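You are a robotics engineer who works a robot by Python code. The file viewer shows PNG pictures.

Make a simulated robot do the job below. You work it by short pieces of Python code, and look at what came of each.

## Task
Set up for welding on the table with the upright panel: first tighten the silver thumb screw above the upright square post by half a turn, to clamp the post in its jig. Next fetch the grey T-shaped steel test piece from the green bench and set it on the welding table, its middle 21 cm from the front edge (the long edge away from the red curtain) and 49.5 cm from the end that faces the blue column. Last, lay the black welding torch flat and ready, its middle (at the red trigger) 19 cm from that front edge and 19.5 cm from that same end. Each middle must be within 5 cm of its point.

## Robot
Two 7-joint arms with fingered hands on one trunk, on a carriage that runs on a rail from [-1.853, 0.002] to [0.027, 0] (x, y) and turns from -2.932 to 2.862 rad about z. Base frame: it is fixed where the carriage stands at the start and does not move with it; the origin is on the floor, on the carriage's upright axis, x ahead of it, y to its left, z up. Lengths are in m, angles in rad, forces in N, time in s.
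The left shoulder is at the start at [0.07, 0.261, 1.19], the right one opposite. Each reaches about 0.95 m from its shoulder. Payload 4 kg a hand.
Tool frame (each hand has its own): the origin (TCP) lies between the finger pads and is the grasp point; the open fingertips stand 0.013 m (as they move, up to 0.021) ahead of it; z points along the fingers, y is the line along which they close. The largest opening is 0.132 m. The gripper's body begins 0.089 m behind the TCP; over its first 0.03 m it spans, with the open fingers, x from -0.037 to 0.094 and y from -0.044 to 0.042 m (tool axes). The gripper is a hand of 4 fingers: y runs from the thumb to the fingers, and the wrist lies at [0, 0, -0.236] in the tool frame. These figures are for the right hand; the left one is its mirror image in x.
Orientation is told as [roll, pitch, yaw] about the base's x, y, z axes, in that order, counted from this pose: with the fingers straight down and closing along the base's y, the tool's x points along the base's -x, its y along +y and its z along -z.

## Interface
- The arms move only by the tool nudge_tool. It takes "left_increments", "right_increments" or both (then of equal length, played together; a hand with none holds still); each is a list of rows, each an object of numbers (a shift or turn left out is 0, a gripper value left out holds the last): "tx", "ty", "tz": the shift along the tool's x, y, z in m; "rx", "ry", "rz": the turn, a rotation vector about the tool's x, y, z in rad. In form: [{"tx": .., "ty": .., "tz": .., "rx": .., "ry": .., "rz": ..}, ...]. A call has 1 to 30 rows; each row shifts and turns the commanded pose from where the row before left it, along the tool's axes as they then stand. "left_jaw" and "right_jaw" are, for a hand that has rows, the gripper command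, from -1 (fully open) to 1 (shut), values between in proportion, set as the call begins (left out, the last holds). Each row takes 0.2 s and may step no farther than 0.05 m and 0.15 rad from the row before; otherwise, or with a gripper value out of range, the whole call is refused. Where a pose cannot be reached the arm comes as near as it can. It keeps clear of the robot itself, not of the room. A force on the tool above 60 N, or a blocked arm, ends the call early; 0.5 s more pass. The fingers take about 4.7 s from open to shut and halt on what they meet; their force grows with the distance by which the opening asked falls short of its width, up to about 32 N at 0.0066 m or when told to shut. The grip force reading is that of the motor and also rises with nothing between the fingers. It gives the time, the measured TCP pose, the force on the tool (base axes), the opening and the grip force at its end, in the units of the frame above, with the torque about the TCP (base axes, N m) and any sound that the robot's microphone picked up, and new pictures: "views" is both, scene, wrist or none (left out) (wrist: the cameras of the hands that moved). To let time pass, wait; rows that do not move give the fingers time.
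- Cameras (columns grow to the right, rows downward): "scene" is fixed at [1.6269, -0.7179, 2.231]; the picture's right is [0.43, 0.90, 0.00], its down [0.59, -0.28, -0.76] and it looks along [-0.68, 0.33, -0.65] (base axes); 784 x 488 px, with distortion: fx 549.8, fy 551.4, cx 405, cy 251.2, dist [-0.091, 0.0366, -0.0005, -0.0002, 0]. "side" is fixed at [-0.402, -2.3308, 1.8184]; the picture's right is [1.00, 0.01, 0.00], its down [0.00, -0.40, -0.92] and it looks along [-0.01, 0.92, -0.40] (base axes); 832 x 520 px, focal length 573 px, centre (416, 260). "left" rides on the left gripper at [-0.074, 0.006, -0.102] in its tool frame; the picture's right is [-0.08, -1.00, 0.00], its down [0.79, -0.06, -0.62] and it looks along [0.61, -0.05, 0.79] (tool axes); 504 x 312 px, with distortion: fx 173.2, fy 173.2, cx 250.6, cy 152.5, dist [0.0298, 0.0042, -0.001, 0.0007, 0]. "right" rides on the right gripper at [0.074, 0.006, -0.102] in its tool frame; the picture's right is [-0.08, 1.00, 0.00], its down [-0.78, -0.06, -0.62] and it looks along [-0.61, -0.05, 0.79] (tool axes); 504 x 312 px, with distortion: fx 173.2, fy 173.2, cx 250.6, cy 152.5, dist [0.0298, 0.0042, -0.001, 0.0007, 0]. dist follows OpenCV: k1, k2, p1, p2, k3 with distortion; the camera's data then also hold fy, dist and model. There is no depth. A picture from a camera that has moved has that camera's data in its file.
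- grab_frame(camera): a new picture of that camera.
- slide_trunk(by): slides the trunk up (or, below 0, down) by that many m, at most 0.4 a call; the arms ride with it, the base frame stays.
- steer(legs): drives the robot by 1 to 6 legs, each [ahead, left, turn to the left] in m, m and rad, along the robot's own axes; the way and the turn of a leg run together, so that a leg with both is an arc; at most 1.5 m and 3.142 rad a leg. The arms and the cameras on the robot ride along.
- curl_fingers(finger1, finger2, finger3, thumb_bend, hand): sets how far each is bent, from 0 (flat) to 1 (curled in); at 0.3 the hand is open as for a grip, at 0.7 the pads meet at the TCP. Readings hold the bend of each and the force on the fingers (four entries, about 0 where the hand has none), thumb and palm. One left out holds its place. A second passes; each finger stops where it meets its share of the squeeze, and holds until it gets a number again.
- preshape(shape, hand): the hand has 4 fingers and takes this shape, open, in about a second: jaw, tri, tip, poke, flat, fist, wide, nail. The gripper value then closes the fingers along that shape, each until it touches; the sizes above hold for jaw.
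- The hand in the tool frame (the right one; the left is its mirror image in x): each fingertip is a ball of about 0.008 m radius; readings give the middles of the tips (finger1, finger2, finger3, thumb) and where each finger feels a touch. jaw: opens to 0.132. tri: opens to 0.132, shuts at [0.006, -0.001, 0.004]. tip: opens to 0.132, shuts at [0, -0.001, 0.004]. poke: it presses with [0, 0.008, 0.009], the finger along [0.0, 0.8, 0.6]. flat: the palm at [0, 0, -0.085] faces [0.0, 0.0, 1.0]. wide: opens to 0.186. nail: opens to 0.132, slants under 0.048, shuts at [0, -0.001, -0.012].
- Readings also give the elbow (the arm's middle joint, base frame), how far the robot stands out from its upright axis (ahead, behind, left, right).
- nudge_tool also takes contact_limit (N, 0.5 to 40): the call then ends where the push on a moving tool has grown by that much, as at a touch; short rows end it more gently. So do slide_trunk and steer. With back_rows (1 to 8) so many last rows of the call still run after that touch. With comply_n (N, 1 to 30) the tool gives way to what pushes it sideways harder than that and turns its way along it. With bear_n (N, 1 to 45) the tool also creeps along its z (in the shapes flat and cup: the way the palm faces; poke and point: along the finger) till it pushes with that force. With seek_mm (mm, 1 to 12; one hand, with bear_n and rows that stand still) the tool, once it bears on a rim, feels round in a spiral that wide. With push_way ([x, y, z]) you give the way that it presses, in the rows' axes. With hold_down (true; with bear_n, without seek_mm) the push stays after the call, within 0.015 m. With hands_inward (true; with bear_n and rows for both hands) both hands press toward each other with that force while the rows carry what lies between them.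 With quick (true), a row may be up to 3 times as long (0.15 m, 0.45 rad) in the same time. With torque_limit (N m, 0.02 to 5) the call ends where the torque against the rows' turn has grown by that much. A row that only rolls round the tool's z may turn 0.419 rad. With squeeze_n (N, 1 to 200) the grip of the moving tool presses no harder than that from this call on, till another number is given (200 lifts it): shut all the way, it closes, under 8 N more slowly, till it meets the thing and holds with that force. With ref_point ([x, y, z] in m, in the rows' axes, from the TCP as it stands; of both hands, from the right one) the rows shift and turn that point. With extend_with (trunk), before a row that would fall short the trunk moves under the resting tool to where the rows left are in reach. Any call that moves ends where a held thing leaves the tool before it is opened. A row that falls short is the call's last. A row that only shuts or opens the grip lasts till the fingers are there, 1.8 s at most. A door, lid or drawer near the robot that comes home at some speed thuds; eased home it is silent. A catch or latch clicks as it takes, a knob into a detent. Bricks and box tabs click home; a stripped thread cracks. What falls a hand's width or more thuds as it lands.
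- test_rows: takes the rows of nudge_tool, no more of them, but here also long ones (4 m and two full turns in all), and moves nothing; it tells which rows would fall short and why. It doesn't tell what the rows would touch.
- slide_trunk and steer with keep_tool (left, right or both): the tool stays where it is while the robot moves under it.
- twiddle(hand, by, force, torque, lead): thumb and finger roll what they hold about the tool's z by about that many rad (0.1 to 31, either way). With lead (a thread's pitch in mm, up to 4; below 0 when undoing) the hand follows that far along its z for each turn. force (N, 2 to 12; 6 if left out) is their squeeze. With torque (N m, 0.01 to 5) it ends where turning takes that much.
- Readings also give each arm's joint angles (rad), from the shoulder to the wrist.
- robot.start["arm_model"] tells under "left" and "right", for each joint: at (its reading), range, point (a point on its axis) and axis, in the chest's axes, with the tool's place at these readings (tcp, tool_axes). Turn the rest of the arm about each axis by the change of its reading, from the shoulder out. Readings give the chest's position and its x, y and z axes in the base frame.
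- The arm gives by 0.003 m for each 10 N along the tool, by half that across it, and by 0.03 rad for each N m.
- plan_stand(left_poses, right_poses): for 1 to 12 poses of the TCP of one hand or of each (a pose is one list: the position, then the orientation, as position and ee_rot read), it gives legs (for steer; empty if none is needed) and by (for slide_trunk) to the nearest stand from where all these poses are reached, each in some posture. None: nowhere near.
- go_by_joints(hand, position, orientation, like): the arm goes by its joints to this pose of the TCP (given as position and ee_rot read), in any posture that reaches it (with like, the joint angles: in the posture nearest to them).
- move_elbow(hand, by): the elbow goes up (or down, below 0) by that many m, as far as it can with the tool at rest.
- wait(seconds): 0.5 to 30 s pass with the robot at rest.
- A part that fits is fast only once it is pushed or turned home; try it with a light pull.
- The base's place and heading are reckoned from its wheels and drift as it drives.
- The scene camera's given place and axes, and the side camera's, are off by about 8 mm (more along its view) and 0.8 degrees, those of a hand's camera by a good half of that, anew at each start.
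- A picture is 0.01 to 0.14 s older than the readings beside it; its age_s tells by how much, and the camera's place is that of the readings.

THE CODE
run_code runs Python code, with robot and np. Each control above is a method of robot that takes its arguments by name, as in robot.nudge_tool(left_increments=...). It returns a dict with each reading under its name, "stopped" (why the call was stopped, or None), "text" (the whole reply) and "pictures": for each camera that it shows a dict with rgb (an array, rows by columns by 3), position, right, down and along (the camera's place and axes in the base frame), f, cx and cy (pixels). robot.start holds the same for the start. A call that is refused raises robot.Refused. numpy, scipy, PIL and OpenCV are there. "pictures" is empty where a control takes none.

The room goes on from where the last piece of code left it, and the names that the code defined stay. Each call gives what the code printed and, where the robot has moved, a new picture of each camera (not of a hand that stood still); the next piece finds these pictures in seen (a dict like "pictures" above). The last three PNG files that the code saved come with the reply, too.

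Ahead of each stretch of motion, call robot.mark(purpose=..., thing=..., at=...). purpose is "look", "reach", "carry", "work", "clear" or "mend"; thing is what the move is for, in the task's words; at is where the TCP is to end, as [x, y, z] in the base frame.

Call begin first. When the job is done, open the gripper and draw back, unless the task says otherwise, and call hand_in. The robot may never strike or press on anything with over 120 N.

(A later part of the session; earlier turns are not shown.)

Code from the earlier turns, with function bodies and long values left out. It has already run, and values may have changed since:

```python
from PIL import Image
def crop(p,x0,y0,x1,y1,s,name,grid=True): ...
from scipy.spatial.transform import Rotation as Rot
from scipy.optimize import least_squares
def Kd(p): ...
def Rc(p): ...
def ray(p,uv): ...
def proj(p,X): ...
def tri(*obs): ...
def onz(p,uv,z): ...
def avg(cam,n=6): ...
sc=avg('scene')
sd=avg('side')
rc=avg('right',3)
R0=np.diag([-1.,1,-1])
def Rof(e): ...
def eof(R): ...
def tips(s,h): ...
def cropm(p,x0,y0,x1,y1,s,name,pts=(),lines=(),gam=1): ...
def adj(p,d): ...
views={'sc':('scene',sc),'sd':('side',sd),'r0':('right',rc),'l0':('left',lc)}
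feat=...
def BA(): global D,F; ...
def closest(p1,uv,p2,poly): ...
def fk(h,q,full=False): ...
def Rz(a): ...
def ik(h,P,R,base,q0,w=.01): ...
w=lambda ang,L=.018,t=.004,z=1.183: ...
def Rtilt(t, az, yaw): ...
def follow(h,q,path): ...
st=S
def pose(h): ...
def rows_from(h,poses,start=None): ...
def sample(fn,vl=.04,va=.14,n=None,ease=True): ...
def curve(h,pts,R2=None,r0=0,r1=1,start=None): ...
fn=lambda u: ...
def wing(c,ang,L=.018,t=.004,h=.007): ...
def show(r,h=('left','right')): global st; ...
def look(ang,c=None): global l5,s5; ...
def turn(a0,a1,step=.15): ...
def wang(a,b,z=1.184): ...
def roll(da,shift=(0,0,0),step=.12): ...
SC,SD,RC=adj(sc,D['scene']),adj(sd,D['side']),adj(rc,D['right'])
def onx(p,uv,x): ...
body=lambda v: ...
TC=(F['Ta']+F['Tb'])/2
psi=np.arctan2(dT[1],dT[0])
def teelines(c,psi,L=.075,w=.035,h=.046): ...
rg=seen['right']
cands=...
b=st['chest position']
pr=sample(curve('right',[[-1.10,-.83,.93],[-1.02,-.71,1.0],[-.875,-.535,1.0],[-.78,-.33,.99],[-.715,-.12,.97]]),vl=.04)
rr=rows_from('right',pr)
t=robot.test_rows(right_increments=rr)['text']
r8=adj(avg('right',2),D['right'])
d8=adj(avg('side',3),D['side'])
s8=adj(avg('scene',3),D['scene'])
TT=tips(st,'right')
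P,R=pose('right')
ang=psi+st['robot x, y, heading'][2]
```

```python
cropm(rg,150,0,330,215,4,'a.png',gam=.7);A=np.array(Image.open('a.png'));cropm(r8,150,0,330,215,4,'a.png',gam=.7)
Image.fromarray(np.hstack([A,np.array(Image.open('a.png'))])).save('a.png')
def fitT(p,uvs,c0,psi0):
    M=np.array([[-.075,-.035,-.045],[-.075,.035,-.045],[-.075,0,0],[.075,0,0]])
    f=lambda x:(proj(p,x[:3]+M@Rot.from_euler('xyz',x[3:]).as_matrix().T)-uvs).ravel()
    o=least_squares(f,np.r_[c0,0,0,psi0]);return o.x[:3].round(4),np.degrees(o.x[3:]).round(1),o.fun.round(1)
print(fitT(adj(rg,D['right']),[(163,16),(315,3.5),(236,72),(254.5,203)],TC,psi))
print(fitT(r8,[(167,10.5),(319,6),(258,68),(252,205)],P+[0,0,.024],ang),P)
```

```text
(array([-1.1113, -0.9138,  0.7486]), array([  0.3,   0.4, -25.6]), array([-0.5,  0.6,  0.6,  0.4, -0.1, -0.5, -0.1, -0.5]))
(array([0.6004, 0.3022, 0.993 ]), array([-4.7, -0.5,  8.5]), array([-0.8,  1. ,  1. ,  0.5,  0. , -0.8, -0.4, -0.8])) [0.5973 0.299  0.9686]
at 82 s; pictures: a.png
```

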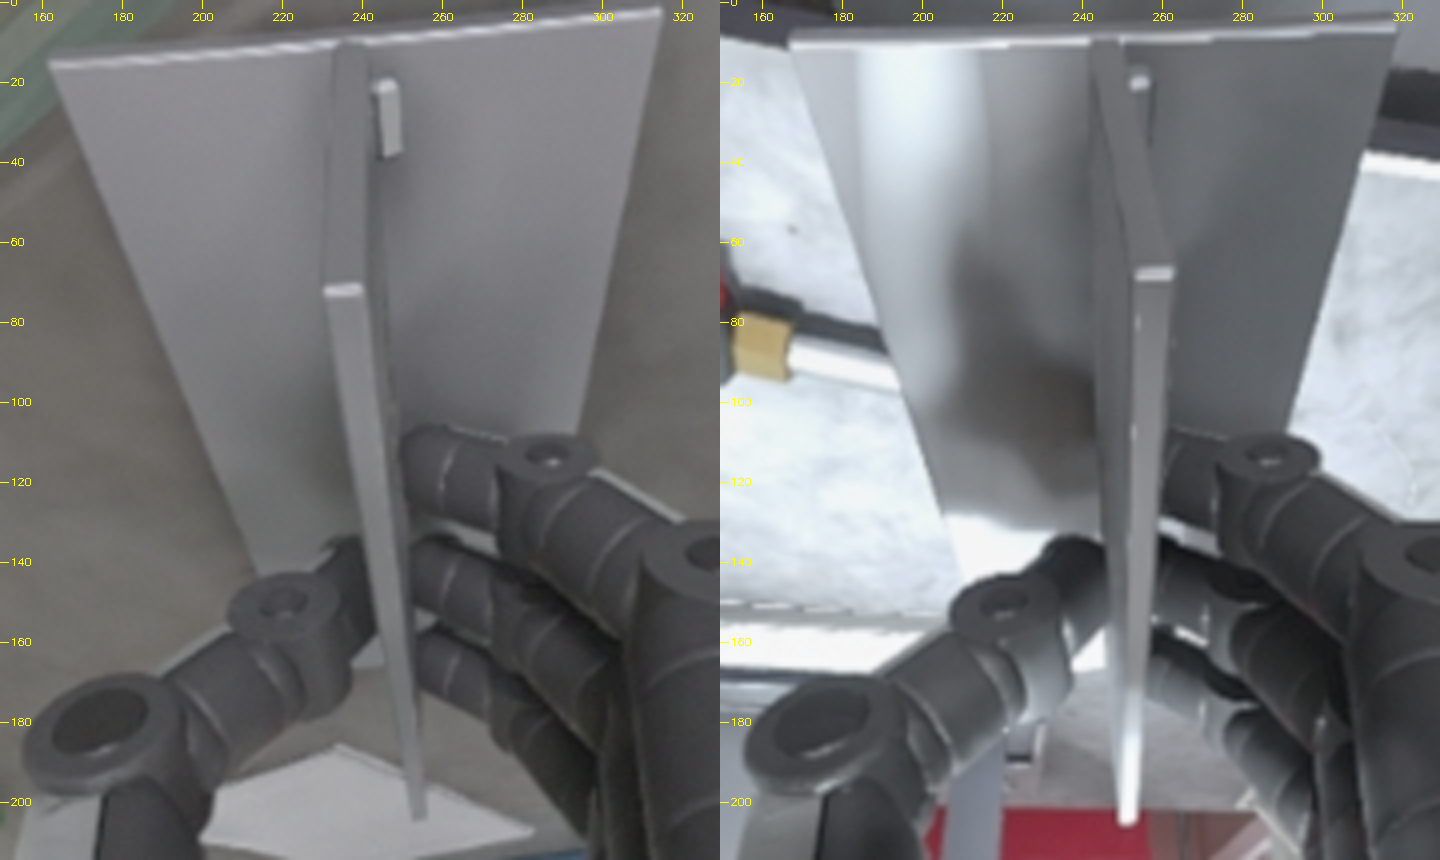

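```python
P,R=pose('right')
Rp=Rot.from_euler('xyz',[-5,-.9,9],degrees=True).as_matrix()
RP=Rz(np.radians(6))@Rp.T@R
TGT=np.array([.797,.297,.82])
pr=sample(curve('right',[[.74,.297,.915],TGT+[0,0,.016]],RP),vl=.03);rr=rows_from('right',pr)
t=robot.test_rows(right_increments=rows_from('right',pr+[(TGT-[0,0,.015],RP)]))['text'];print(t)
if t.startswith('every'):
    r=show(robot.nudge_tool(right_increments=rr),'right')
    P,R=pose('right')
    r=show(robot.nudge_tool(right_increments=rows_from('right',[(P-[0,0,.003*k],R) for k in range(1,11)]),contact_limit=4),'right')
```

```text
every row is in reach
right fingertips at the last pose, as now bent (base frame): [[0.776, 0.3, 0.794], [0.798, 0.302, 0.801], [0.82, 0.304, 0.808], [0.8, 0.286, 0.802]]
stopped: None t 85.4 base [0.0204, 0.0008, 0.667] chest [0.0204, 0.0004, 1.1384]
right {'position': [0.7974, 0.2965, 0.8373], 'ee_rot': [0.095, -0.323, 0.148], 'force': [0.3, -0.8, -5.6], 'wrist_torque': [0.02, 0.01, -0.01], 'finger_gap': 0.0, 'grasp_force': 32.4, 'shape': 'jaw', 'bend': [0.71, 0.71, 0.71, 0.69], 'finger forces': [10.1, 9.5, 10.9, 0.1, 30.4, 0.1], 'fingertips': [[0.0231, 0.0071, 0.004], [-0.0004, 0.0054, 0.0052], [-0.0229, 0.004, 0.0046], [-0.0002, -0.0103, 0.0028]], 'touch': [[0.0222, 0.0011, 0.004], [-0.0003, -0.0002, 0.0047], [-0.0238, -0.0011, 0.0041], [0.0006, -0.0038, 0.0034]], 'joint angles': [1.569, 0.422, -1.866, 1.206, 1.367, -1.126, -0.19], 'elbow': [0.5908, -0.0483, 1.1287]}
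{"right joints allow a turn about the tool's z of": [3.316, -2.793]}
stopped: stopped in row 6 (right hand): the force on the tool changed by as much as was asked; the commanded pose now lies on the row's line, as far along as the tool got t 87.1 base [0.0204, 0.0008, 0.667] chest [0.0202, 0.0004, 1.1384]
right {'position': [0.7979, 0.2966, 0.8268], 'ee_rot': [0.094, -0.322, 0.149], 'force': [-0.3, 1.0, -5.0], 'wrist_torque': [-0.01, -0.03, 0.04], 'finger_gap': 0.0, 'grasp_force': 31.9, 'shape': 'jaw', 'bend': [0.71, 0.71, 0.71, 0.69], 'finger forces': [10.2, 9.6, 11.3, 0.1, 31.1, 0.0], 'fingertips': [[0.0231, 0.0071, 0.004], [-0.0004, 0.0054, 0.0052], [-0.0231, 0.0052, 0.0039], [-0.0002, -0.0103, 0.0028]], 'touch': [[0.0239, 0.0014, 0.0041], [-0.0002, 0.0001, 0.0044], [-0.0227, -0.0009, 0.0042], [0.001, -0.0034, 0.004]], 'joint angles': [1.552, 0.417, -1.864, 1.196, 1.354, -1.115, -0.19], 'elbow': [0.5898, -0.0433, 1.1248]}
{"right joints allow a turn about the tool's z of": [3.316, -2.793], 'stopped in row 6 (right hand)': "the force on the tool changed by as much as was asked; the commanded pose now lies on the row's line, as far along as the tool got"}
at 87 s; pictures: scene, right, side
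```

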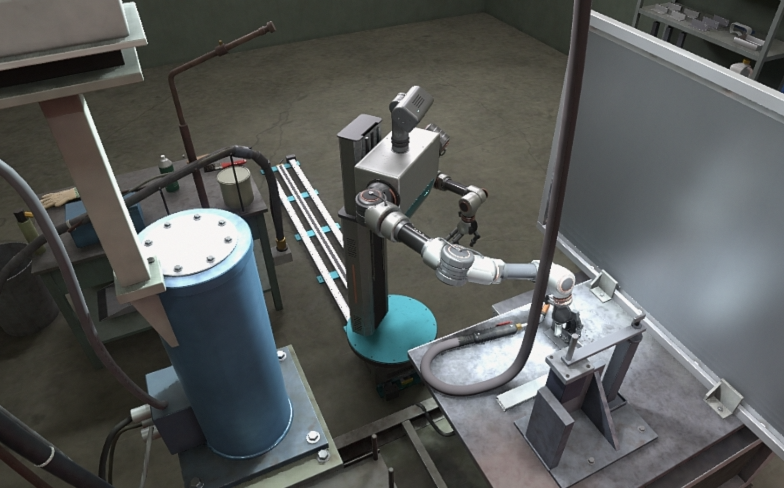

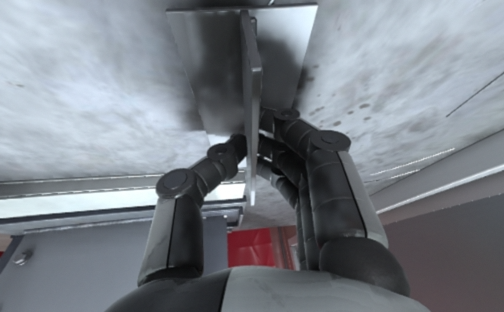

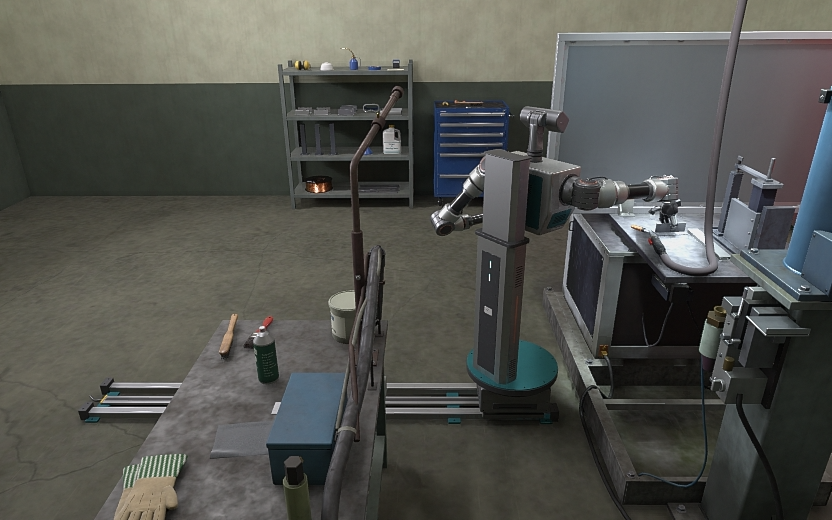

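```python
P,R=pose('right')
r=show(robot.nudge_tool(right_increments=rows_from('right',[(P-[0,0,.001],R),(P-[0,0,.002],R)])+[{},{}]),'right')
# torch geometry from the start pictures and the last hand picture
cropm(r8,0,10,200,120,6,'a.png',gam=.8)
cropm(RC,270,0,440,70,7,'b.png',gam=1)
cropm(SC,440,290,560,360,10,'c.png',gam=1)
```

```text
stopped: None t 87.9 base [0.0204, 0.0008, 0.667] chest [0.0199, 0.0004, 1.1385]
right {'position': [0.797, 0.2964, 0.8274], 'ee_rot': [0.094, -0.323, 0.148], 'force': [-0.3, 0.8, -0.6], 'mean force': [0.11, 0.69, -0.46], 'wrist_torque': [0.01, -0.06, 0.01], 'finger_gap': 0.0, 'grasp_force': 32.2, 'shape': 'jaw', 'bend': [0.71, 0.71, 0.71, 0.69], 'finger forces': [10.4, 10.0, 11.8, 0.1, 31.1, 0.0], 'fingertips': [[0.0231, 0.0071, 0.004], [-0.0004, 0.0054, 0.0052], [-0.0231, 0.0052, 0.0039], [-0.0002, -0.0103, 0.0028]], 'touch': [[0.023, 0.0011, 0.0035], [-0.0002, 0.0007, 0.0036], [-0.0228, -0.0013, 0.0042], [-0.0005, -0.0047, 0.0044]], 'joint angles': [1.55, 0.421, -1.864, 1.199, 1.353, -1.115, -0.187], 'elbow': [0.5887, -0.0449, 1.1208]}
{"right joints allow a turn about the tool's z of": [3.316, -2.793]}
at 88 s; pictures: scene, side, a.png, b.png, c.png
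```

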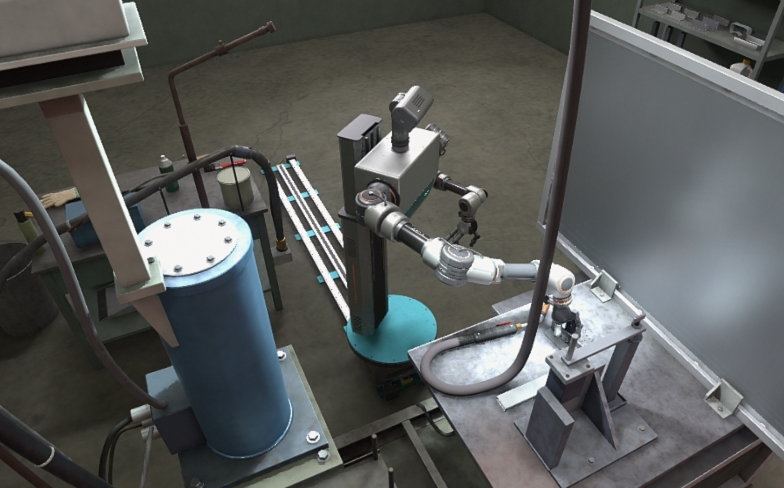

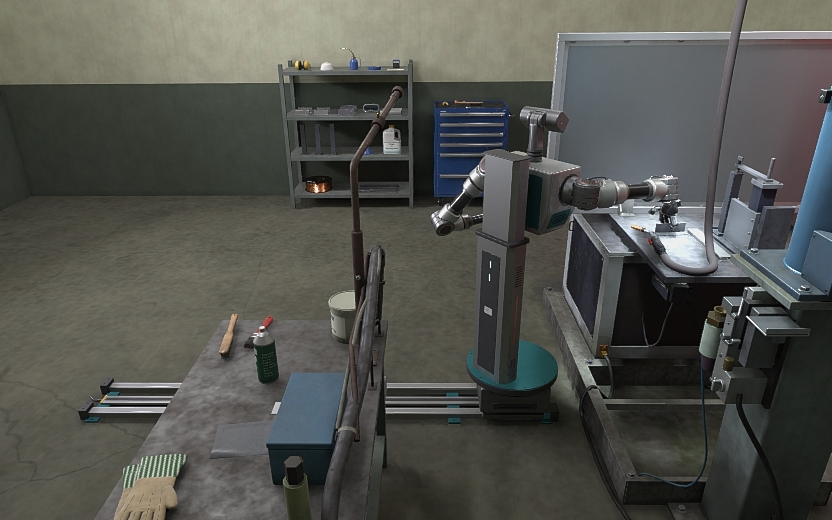

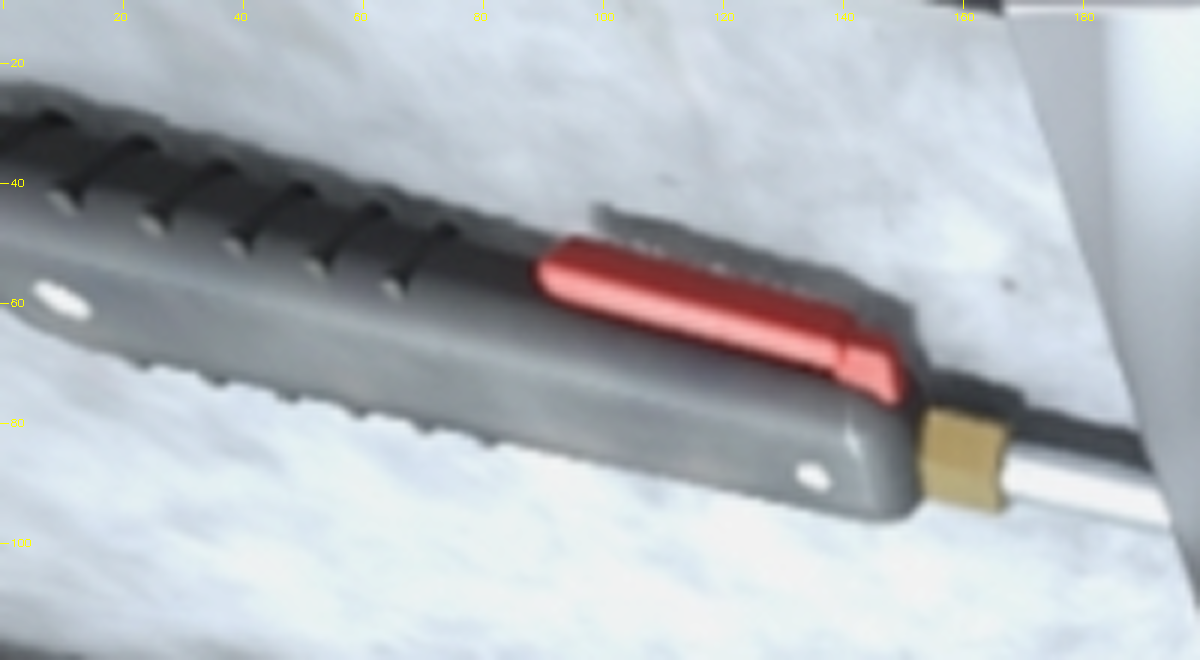

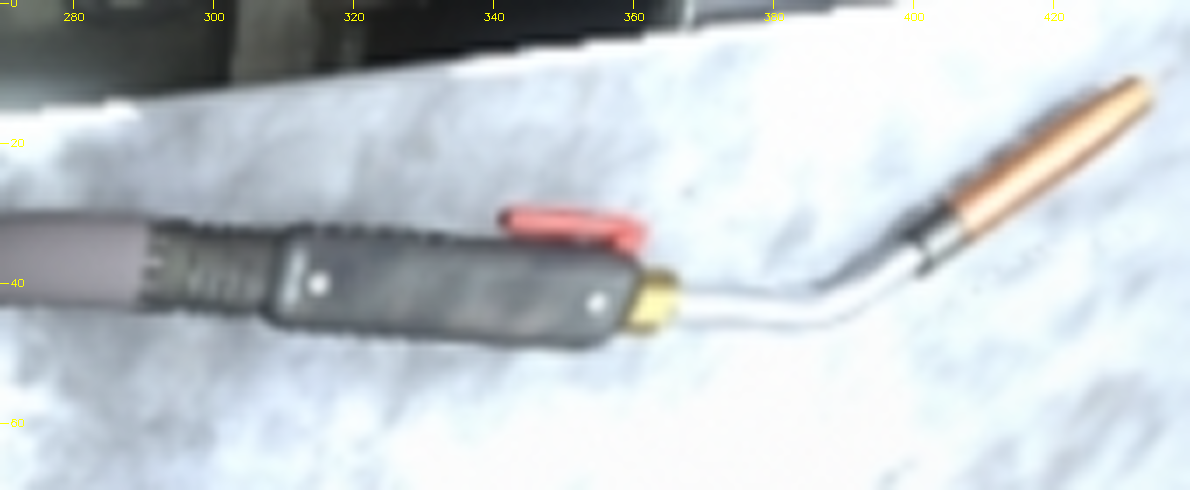

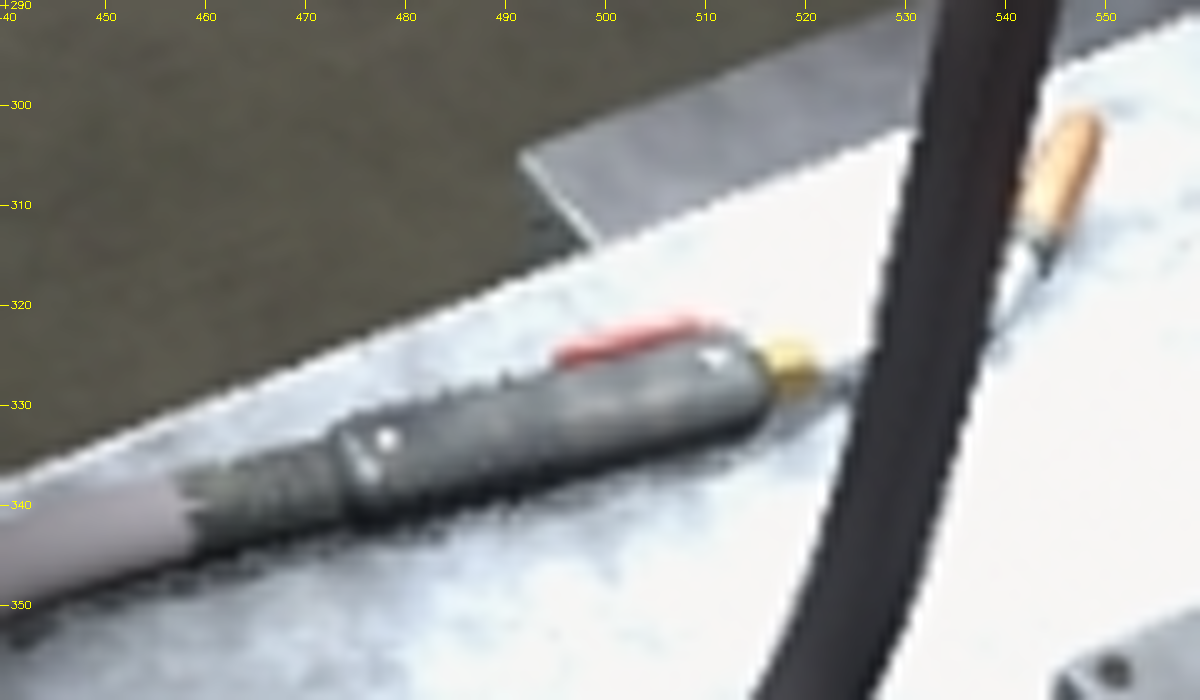

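```python
robot.mark(purpose='clear',thing='grey T-shaped steel test piece',at=[.78,.295,.89])
r=show(robot.nudge_tool(right_increments=[{}],right_jaw=.45),'right')
def unadj(p,d):
    q=dict(p);R=Rc(p)@Rot.from_rotvec(d[:3]).as_matrix().T
    q['position']=np.array(p['position'])-R@d[3:];q['right'],q['down'],q['along']=R.T;return q
views['r8']=('right',unadj(r8,D['right']))
feat['s1']={'sc':(478.2,333.2),'r0':(315,40),'r8':(10,59.5)}
feat['s2']={'sc':(510.8,325),'r0':(354.7,42.6),'r8':(135,89)}
feat['nut']['r8']=(160,86.5)
feat['tr0']={'sc':(495.3,325.3),'r0':(341.3,30.7),'r8':(90.5,55)}
BA()
SC,SD,RC=adj(sc,D['scene']),adj(sd,D['side']),adj(rc,D['right'])
print('handle',[onz(RC,uv,.822).tolist() for uv in[(328,33),(326,47.3),(290,37.5),(309,39),(360,42)]])
for z in (.795,.802): print('corner',onz(SC,(407.7,352.3),z),onz(RC,(235,20),z),onz(SC,(590,280),z),onz(SC,(492,487),z))
```

```text
stopped: None t 90.5 base [0.0204, 0.0008, 0.667] chest [0.0198, 0.0002, 1.1384]
right {'position': [0.7974, 0.2964, 0.8275], 'ee_rot': [0.095, -0.323, 0.146], 'force': [-0.6, 1.4, -0.3], 'mean force': [-0.16, -0.15, -0.46], 'wrist_torque': [0.0, 0.01, 0.02], 'finger_gap': 0.0363, 'grasp_force': 0.1, 'shape': 'jaw', 'bend': [0.59, 0.59, 0.59, 0.59], 'finger forces': [0.0, 0.0, 0.0, 0.0, 0.0, 0.0], 'fingertips': [[0.0227, 0.0262, 0.0042], [-0.0005, 0.0258, 0.0048], [-0.023, 0.0261, 0.0049], [0.0, -0.0285, 0.0042]], 'joint angles': [1.55, 0.419, -1.862, 1.196, 1.354, -1.115, -0.19], 'elbow': [0.5911, -0.0441, 1.122]}
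{"right joints allow a turn about the tool's z of": [3.316, -2.793]}
sc [-0.1 -0.1]; sc [-0.1 -0.4]; sc [ 0.2 -0. ]; sc [0.1 0. ]; sc [ 0.1 -0.2]; sc [-0.3  0.2]; sc [0.6 0.3]; sd [-0.3 -0.1]; sd [-0.1  0.1]; sd [-0.2  0.1]; sd [-0.2  0.2]; sd [-0.   0.2]; sd [0.3 0.2]; sd [0.1 0.3]; l4 [-0.2 -0.6]; l4 [-0.6  0.2]; l4 [-0.2 -0.6]; l4 [-0.6  0.2]; sc [-0.3 -0.4]; sc [-0.   0.2]; sc [-0.1  0.2]; sd [ 0.4 -0.3]; sd [ 0.4 -0.3]; sd [-0.2  0.1]; sc [-0.3 -0.4]; sc [-0.   0.2]; sc [-0.1  0.2]; sd [ 0.4 -0.3]; sd [ 0.4 -0.3]; sd [-0.2  0.1]; 
 corner [ 0.5891 -0.1973  0.7942] [[-0.4, -0.8], [0.2, 0.6], [0.4, 0.2]]
 tip [0.6271 0.3487 0.8167] [[0.3, 0.1], [-0.1, -0.5], [-0.2, -0.2]]
 trig [0.6446 0.1405 0.8211] [[0.1, 0.2], [0.1, -0.2], [-0.1, -0.2]]
 nut [0.676  0.1815 0.8202] [[-0.6, -0.2], [-0.3, -0.1], [0.2, 0.1]]
 screw [1.0363 0.2529 1.1854] [[0.0, -0.2], [0.1, 0.2]]
 rod [1.0431 0.021  1.2347] [[-0.0, 0.0], [-0.0, -0.0], [0.0, 0.0]]
 h1 [ 1.0124 -0.0061  1.137 ] [[-0.0, 0.1], [0.1, 0.0], [-0.1, -0.0], [-0.1, 0.0]]
 h2 [ 1.078  -0.0063  1.1375] [[-0.0, 0.2], [-0.0, 0.2], [-0.4, -0.1]]
 h3 [1.0785 0.0576 1.1397] [[0.0, -0.0], [-0.0, -0.0]]
 p1 [ 1.0298 -0.0405  1.0379] [[-0.5, 0.2], [0.2, 0.2], [-0.1, -0.2], [0.2, -0.1]]
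 p2 [ 1.147  -0.0405  1.0394] [[-0.0, -0.1], [0.1, -0.3], [0.3, -0.1]]
 p3 [ 1.1472 -0.014   1.0414] [[0.2, -0.1], [-0.3, -0.1]]
 base [ 0.9742 -0.0408  0.8106] [[-0.2, 0.1], [0.2, 0.1]]
 Ta [-1.1834 -0.8781  0.7413] [[-0.0, 0.1], [-0.0, -0.1]]
 Tb [-1.0486 -0.9409  0.7428] [[-0.0, 0.1], [-0.0, -0.1]]
 Tc [-1.066  -0.9713  0.6957] [[0.0, -0.1], [0.0, 0.0]]
 can [-0.914  -0.7646  0.8899] [[0.0, -0.0], [0.0, 0.0]]
 bench [-0.5436 -0.378   0.6941] [[0.1, -0.4], [0.1, 0.3]]
 brush [-1.0012 -0.3724  0.7072] [[-0.0, 0.1], [-0.0, -0.1]]
 tanktop [0.484  0.212  0.7253] [[-0.1, 0.6], [-0.3, -0.8]]
 wa [1.0362 0.2362 1.1847] [[-0.4, 0.3], [0.0, 0.0], [0.6, -0.0], [-0.2, 0.7]]
 wb [1.0359 0.275  1.1845] [[0.3, 0.4], [0.1, -0.2], [0.4, -0.3], [-0.3, 0.5]]
 s1 [0.6537 0.0345 0.8346] [[0.1, -0.0], [-0.1, -0.0], [-0.0, -0.0]]
 s2 [0.6727 0.1533 0.8351] [[0.3, 0.0], [0.2, 0.3], [-0.1, -0.2]]
 tr0 [0.641  0.1126 0.8211] [[0.2, 0.2], [0.3, 0.3], [-0.1, -0.1]]
 {'scene': array([ 0.002 ,  0.0085,  0.0048, -0.0013,  0.0017, -0.0008]), 'side': array([-0.0089, -0.0039,  0.0036, -0.0005,  0.0075,  0.0015]), 'right': array([-0.0075,  0.0002,  0.0036,  0.002 , -0.0008, -0.0066]), 'left': array([-0.0049,  0.0008,  0.003 , -0.003 , -0.0062, -0.0048])}
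handle [[0.6418, 0.0738, 0.822], [0.6777, 0.0754, 0.822], [0.6422, -0.037, 0.822], [0.6512, 0.0202, 0.822], [0.6741, 0.1742, 0.822]]
corner [ 0.5933 -0.198   0.795 ] [ 0.5886 -0.1983  0.795 ] [0.5912 0.5801 0.795 ] [ 1.1106 -0.1997  0.795 ]
corner [ 0.5983 -0.2006  0.802 ] [ 0.5884 -0.1978  0.802 ] [0.5962 0.5737 0.802 ] [ 1.1131 -0.2023  0.802 ]
at 91 s; pictures: scene, right, side
```

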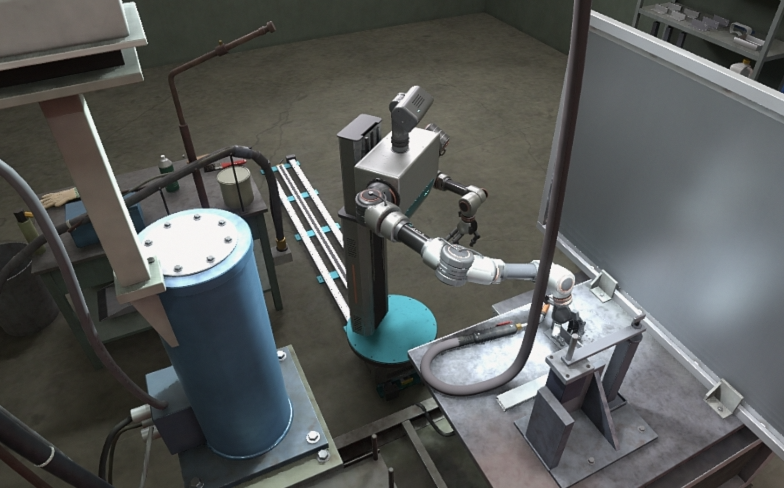

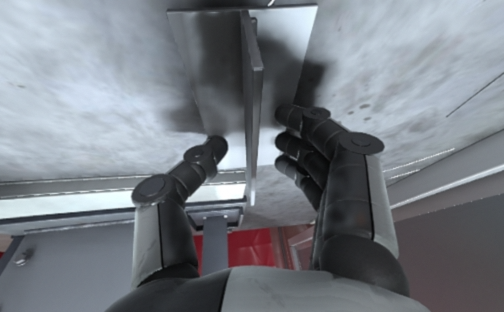

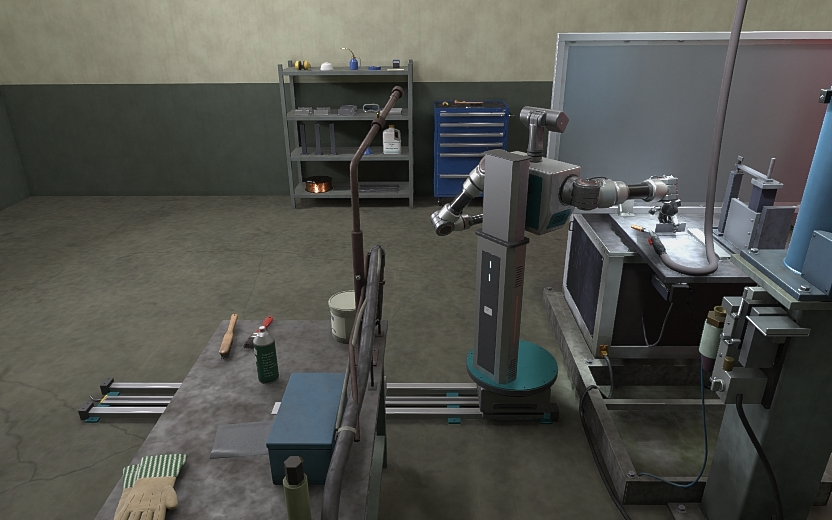

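```python
GH=np.array([.659,.066,.821]);RH=Rz(np.radians(81))@R0
robot.mark(purpose='reach',thing='black welding torch',at=GH.tolist())
P,R=pose('right')
pr=sample(curve('right',[P+[-.008,0,.05],[.745,.27,.91],[.68,.16,.915],GH+[0,0,.065]],RH,r0=.17,r1=.95),vl=.035);rr=rows_from('right',pr)
t=robot.test_rows(right_increments=rows_from('right',pr+[(GH,RH),(GH+[.06,-.11,.04],RH),(GH+[.122,-.151,0],RH)]))['text'];print(len(rr),t)
if t.startswith('every'):
    r=show(robot.nudge_tool(right_increments=rr,right_jaw=-.02),'right')
r9=adj(avg('right',2),D['right']);d9=adj(avg('side',3),D['side']);s9=adj(avg('scene',3),D['scene'])
TT=list(tips(st,'right'))+[F['s1'],F['s2'],F['tr0']]
cropm(r9,100,0,420,260,3,'a.png',TT,gam=.9)
cropm(s9,430,250,630,400,5,'b.png',TT,teelines(np.array([.799,.297,.849]),.1),gam=1)
```

```text
13 every row is in reach
right fingertips at the last pose, as now bent (base frame): [[0.753, -0.104, 0.814], [0.756, -0.082, 0.814], [0.76, -0.059, 0.814], [0.809, -0.09, 0.815]]
stopped: None t 93.7 base [0.0204, 0.0008, 0.667] chest [0.0193, 0.0, 1.1386]
right {'position': [0.658, 0.0644, 0.8834], 'ee_rot': [0.001, -0.001, 1.417], 'force': [0.0, 0.3, 1.3], 'wrist_torque': [0.0, -0.03, 0.04], 'finger_gap': 0.0663, 'grasp_force': 0.1, 'shape': 'jaw', 'bend': [0.5, 0.5, 0.5, 0.5], 'finger forces': [0.1, 0.0, 0.0, 0.0, 0.0, 0.0], 'fingertips': [[0.0239, 0.0424, 0.0048], [0.0002, 0.0413, 0.0051], [-0.0223, 0.0414, 0.0049], [0.0002, -0.0427, 0.0037]], 'joint angles': [1.751, 1.03, -1.847, 2.042, 1.597, -1.421, -1.325], 'elbow': [0.593, -0.2706, 1.1649]}
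{"right joints allow a turn about the tool's z of": [4.189, -1.571]}
at 94 s; pictures: scene, right, side, a.png, b.png
```

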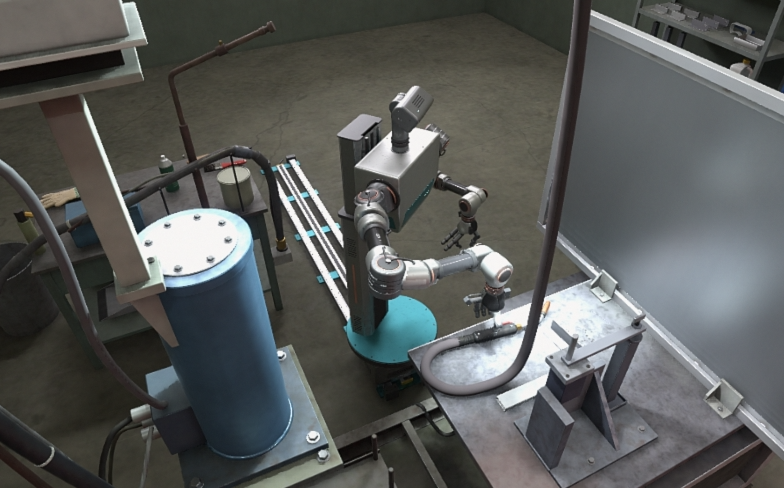

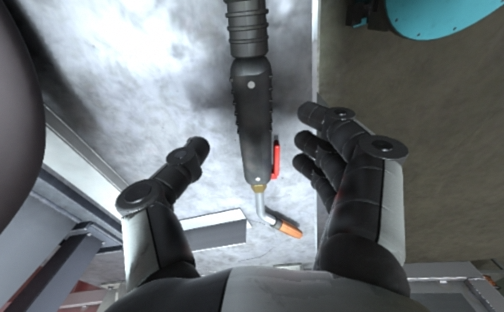

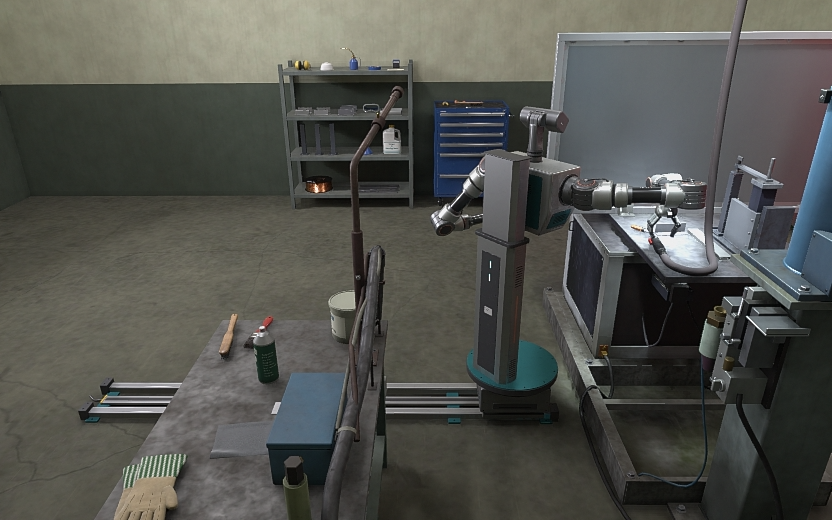

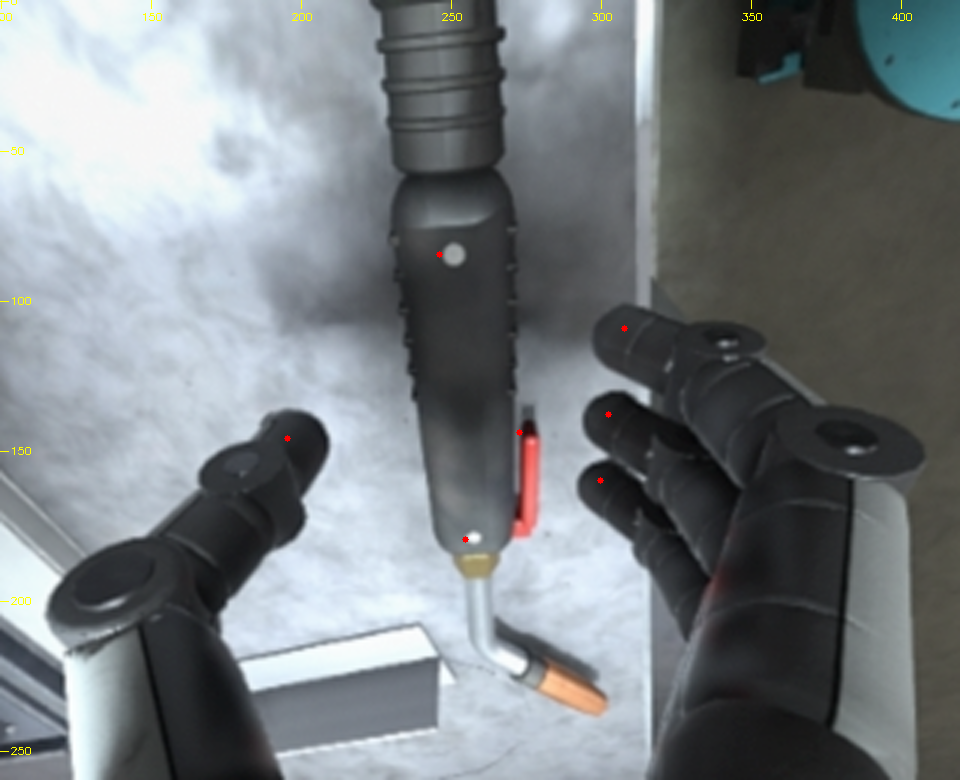

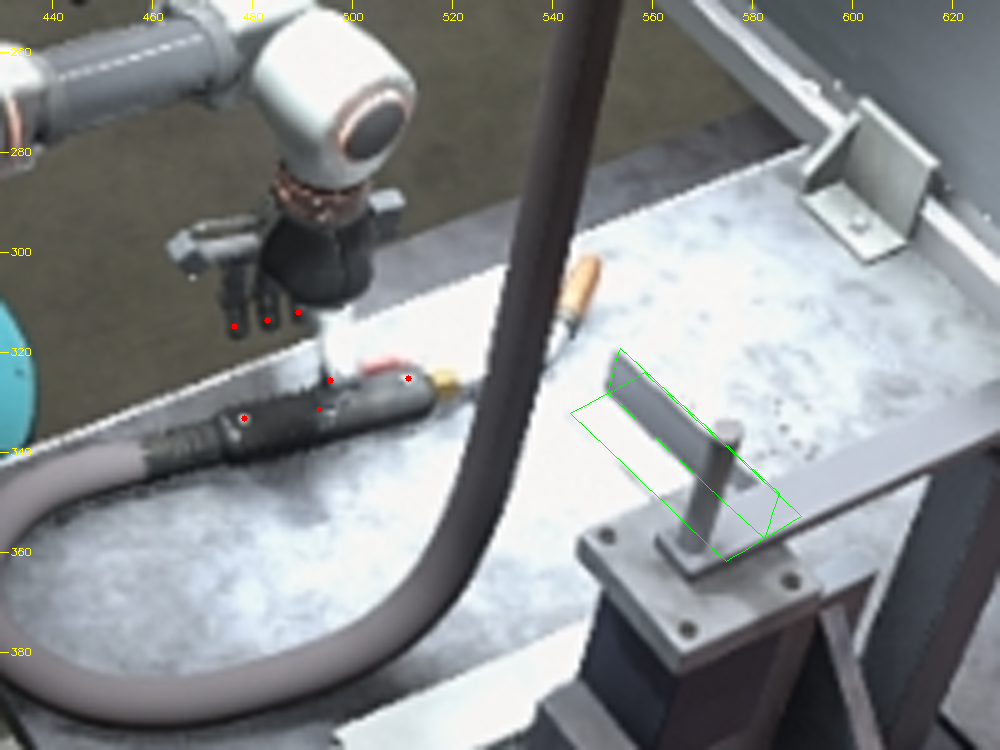

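```python
GH=np.array([.6565,.066,.821])
r=show(robot.nudge_tool(right_increments=rows_from('right',sample(curve('right',[GH],RH),vl=.016)),right_jaw=.15),'right')
if not r['stopped'] and np.linalg.norm(r['right_force'])<3:
    r=show(robot.nudge_tool(right_increments=[{}]*4,right_jaw=1),'right')
```

```text
stopped: None t 95.0 base [0.0204, 0.0008, 0.667] chest [0.02, 0.0003, 1.1371]
right {'position': [0.6581, 0.0663, 0.8192], 'ee_rot': [0.001, -0.001, 1.417], 'force': [-0.8, -0.5, -0.2], 'wrist_torque': [0.01, -0.02, 0.03], 'finger_gap': 0.0552, 'grasp_force': 0.0, 'shape': 'jaw', 'bend': [0.53, 0.53, 0.53, 0.53], 'finger forces': [0.1, 0.0, 0.0, 0.0, 0.1, 0.0], 'fingertips': [[0.0231, 0.0357, 0.0056], [0.0001, 0.0359, 0.0051], [-0.0228, 0.0358, 0.0053], [0.0003, -0.0364, 0.0031]], 'joint angles': [1.66, 1.005, -1.916, 2.018, 1.496, -1.307, -1.309], 'elbow': [0.5952, -0.2587, 1.1463]}
{"right joints allow a turn about the tool's z of": [4.189, -1.571]}
stopped: None t 97.1 base [0.0204, 0.0008, 0.667] chest [0.0199, 0.0004, 1.1371]
right {'position': [0.6578, 0.0664, 0.8191], 'ee_rot': [0.003, -0.001, 1.417], 'force': [-2.1, 0.4, 0.4], 'mean force': [-1.06, 0.25, 0.08], 'wrist_torque': [0.06, 0.09, 0.0], 'finger_gap': 0.0322, 'grasp_force': 32.0, 'shape': 'jaw', 'bend': [0.6, 0.6, 0.6, 0.61], 'finger forces': [10.5, 9.6, 10.5, 0.0, 28.8, 0.1], 'fingertips': [[0.0227, 0.0246, 0.0059], [-0.0001, 0.0232, 0.0051], [-0.0234, 0.0244, 0.0044], [-0.0003, -0.0227, 0.0031]], 'touch': [[0.0232, 0.0182, 0.0049], [0.0008, 0.0182, 0.0053], [-0.023, 0.019, 0.0042], [0.0003, -0.0169, 0.0036]], 'joint angles': [1.66, 1.005, -1.916, 2.016, 1.497, -1.306, -1.311], 'elbow': [0.5952, -0.2587, 1.1463]}
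{"right joints allow a turn about the tool's z of": [4.189, -1.571]}
at 97 s; pictures: scene, right, side
```

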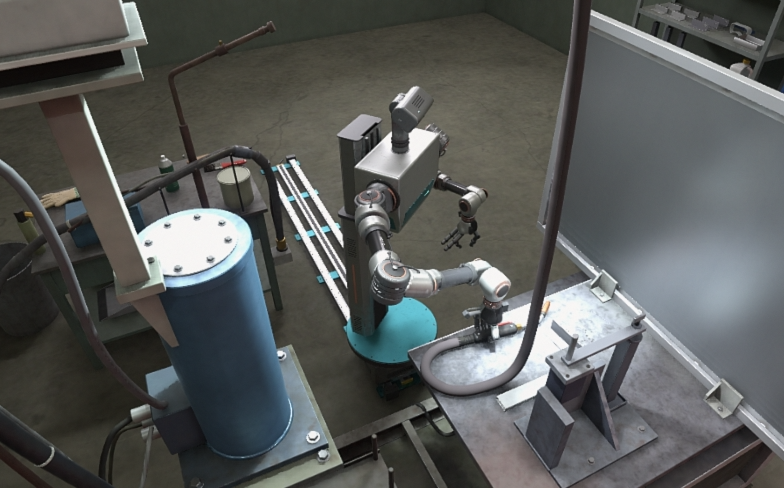

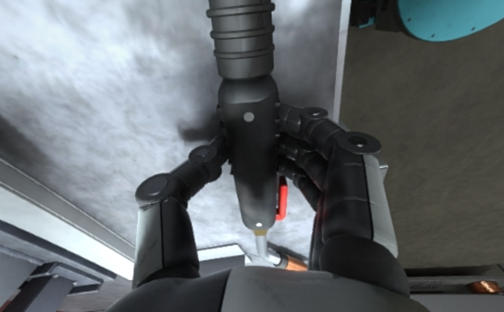

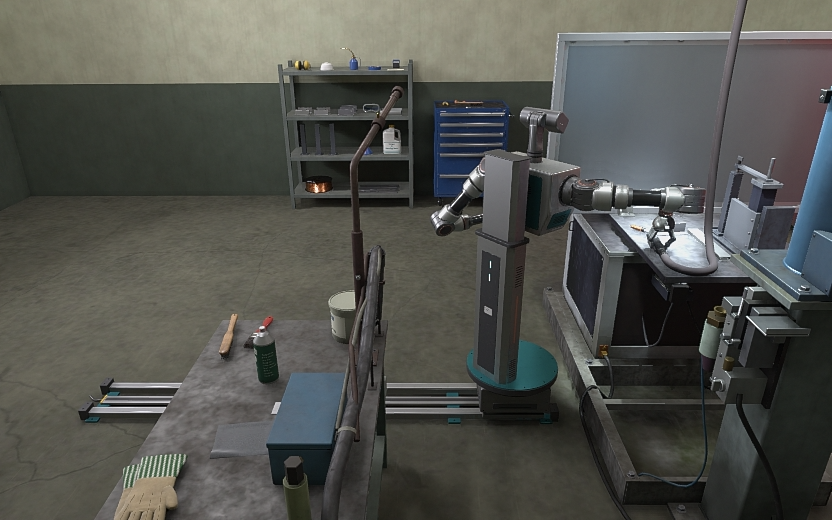

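```python
PG,RG=pose('right')
M0=np.array([.655,.146,0]);MT=np.array([.780,-.003,0])
PE=PG+MT-M0
robot.mark(purpose='carry',thing='black welding torch',at=PE.tolist())
r=show(robot.nudge_tool(right_increments=rows_from('right',sample(curve('right',[PG+[0,-.004,.02],PG+[.025,-.07,.035]]),vl=.015))),'right')
```

```text
stopped: None t 99.1 base [0.0204, 0.0008, 0.667] chest [0.0202, -0.0003, 1.1369]
right {'position': [0.683, -0.0029, 0.8563], 'ee_rot': [-0.006, 0.0, 1.412], 'force': [-0.6, 0.7, -8.5], 'wrist_torque': [0.16, 0.14, 0.08], 'finger_gap': 0.032, 'grasp_force': 31.7, 'shape': 'jaw', 'bend': [0.6, 0.6, 0.6, 0.61], 'finger forces': [9.7, 8.9, 11.2, 0.0, 29.5, 0.1], 'fingertips': [[0.0227, 0.0246, 0.0059], [-0.0001, 0.0232, 0.0051], [-0.0234, 0.0244, 0.0044], [-0.0003, -0.0227, 0.0031]], 'touch': [[0.0235, 0.0185, 0.0053], [0.0001, 0.0187, 0.0044], [-0.0234, 0.0185, 0.0052], [0.0, -0.0171, 0.0024]], 'joint angles': [1.737, 1.185, -1.906, 2.063, 1.534, -1.384, -1.449], 'elbow': [0.5726, -0.3237, 1.1546]}
{"right joints allow a turn about the tool's z of": [4.363, -1.571]}
at 99 s; pictures: scene, right, side
```

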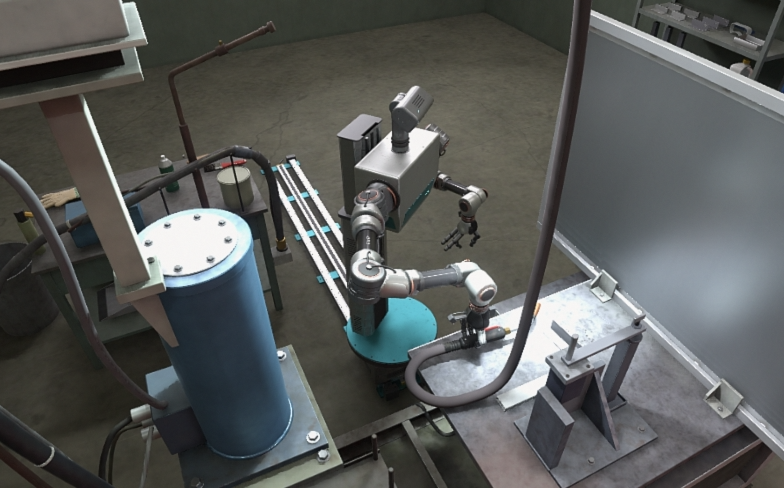

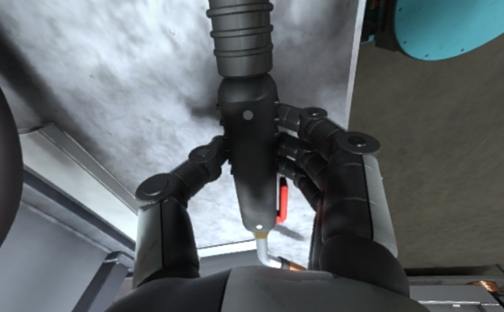

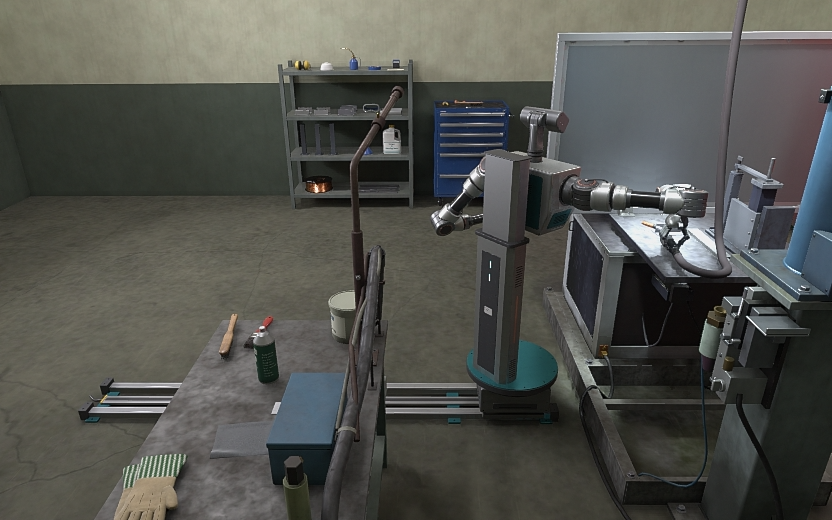

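```python
dy=np.radians(-5)
RE=Rz(dy)@RG;PE=MT+Rz(dy)@(PG-M0)
robot.mark(purpose='carry',thing='black welding torch',at=PE.tolist())
P,R=pose('right')
r=show(robot.nudge_tool(right_increments=rows_from('right',sample(curve('right',[[.728,-.06,.853],PE+[0,0,.012]],RE),vl=.016))),'right')
d10=adj(avg('side',3),D['side']);s10=adj(avg('scene',3),D['scene'])
cropm(s10,390,260,630,460,4,'a.png',[MT+[0,0,.83]])
cropm(d10,620,170,780,300,6,'b.png',[MT+[0,0,.83]])
```

```text
stopped: None t 102.1 base [0.0204, 0.0008, 0.667] chest [0.0201, 0.0, 1.1361]
right {'position': [0.7748, -0.0836, 0.8293], 'ee_rot': [0.0, 0.004, 1.331], 'force': [-0.3, 0.7, -7.1], 'wrist_torque': [-0.03, -0.09, 0.13], 'finger_gap': 0.032, 'grasp_force': 31.9, 'shape': 'jaw', 'bend': [0.61, 0.6, 0.6, 0.61], 'finger forces': [10.5, 9.1, 10.0, 0.0, 28.9, 0.0], 'fingertips': [[0.0227, 0.0246, 0.0059], [-0.0001, 0.0232, 0.0051], [-0.0234, 0.0244, 0.0044], [-0.0003, -0.0227, 0.0031]], 'touch': [[0.0235, 0.0178, 0.0052], [-0.0004, 0.0185, 0.0053], [-0.0228, 0.0193, 0.005], [0.0003, -0.0175, 0.0028]], 'joint angles': [1.717, 1.243, -1.948, 1.768, 1.571, -1.332, -1.723], 'elbow': [0.5652, -0.3435, 1.1485]}
{"right joints allow a turn about the tool's z of": [4.712, -1.222]}
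at 102 s; pictures: scene, right, side, a.png, b.png
```

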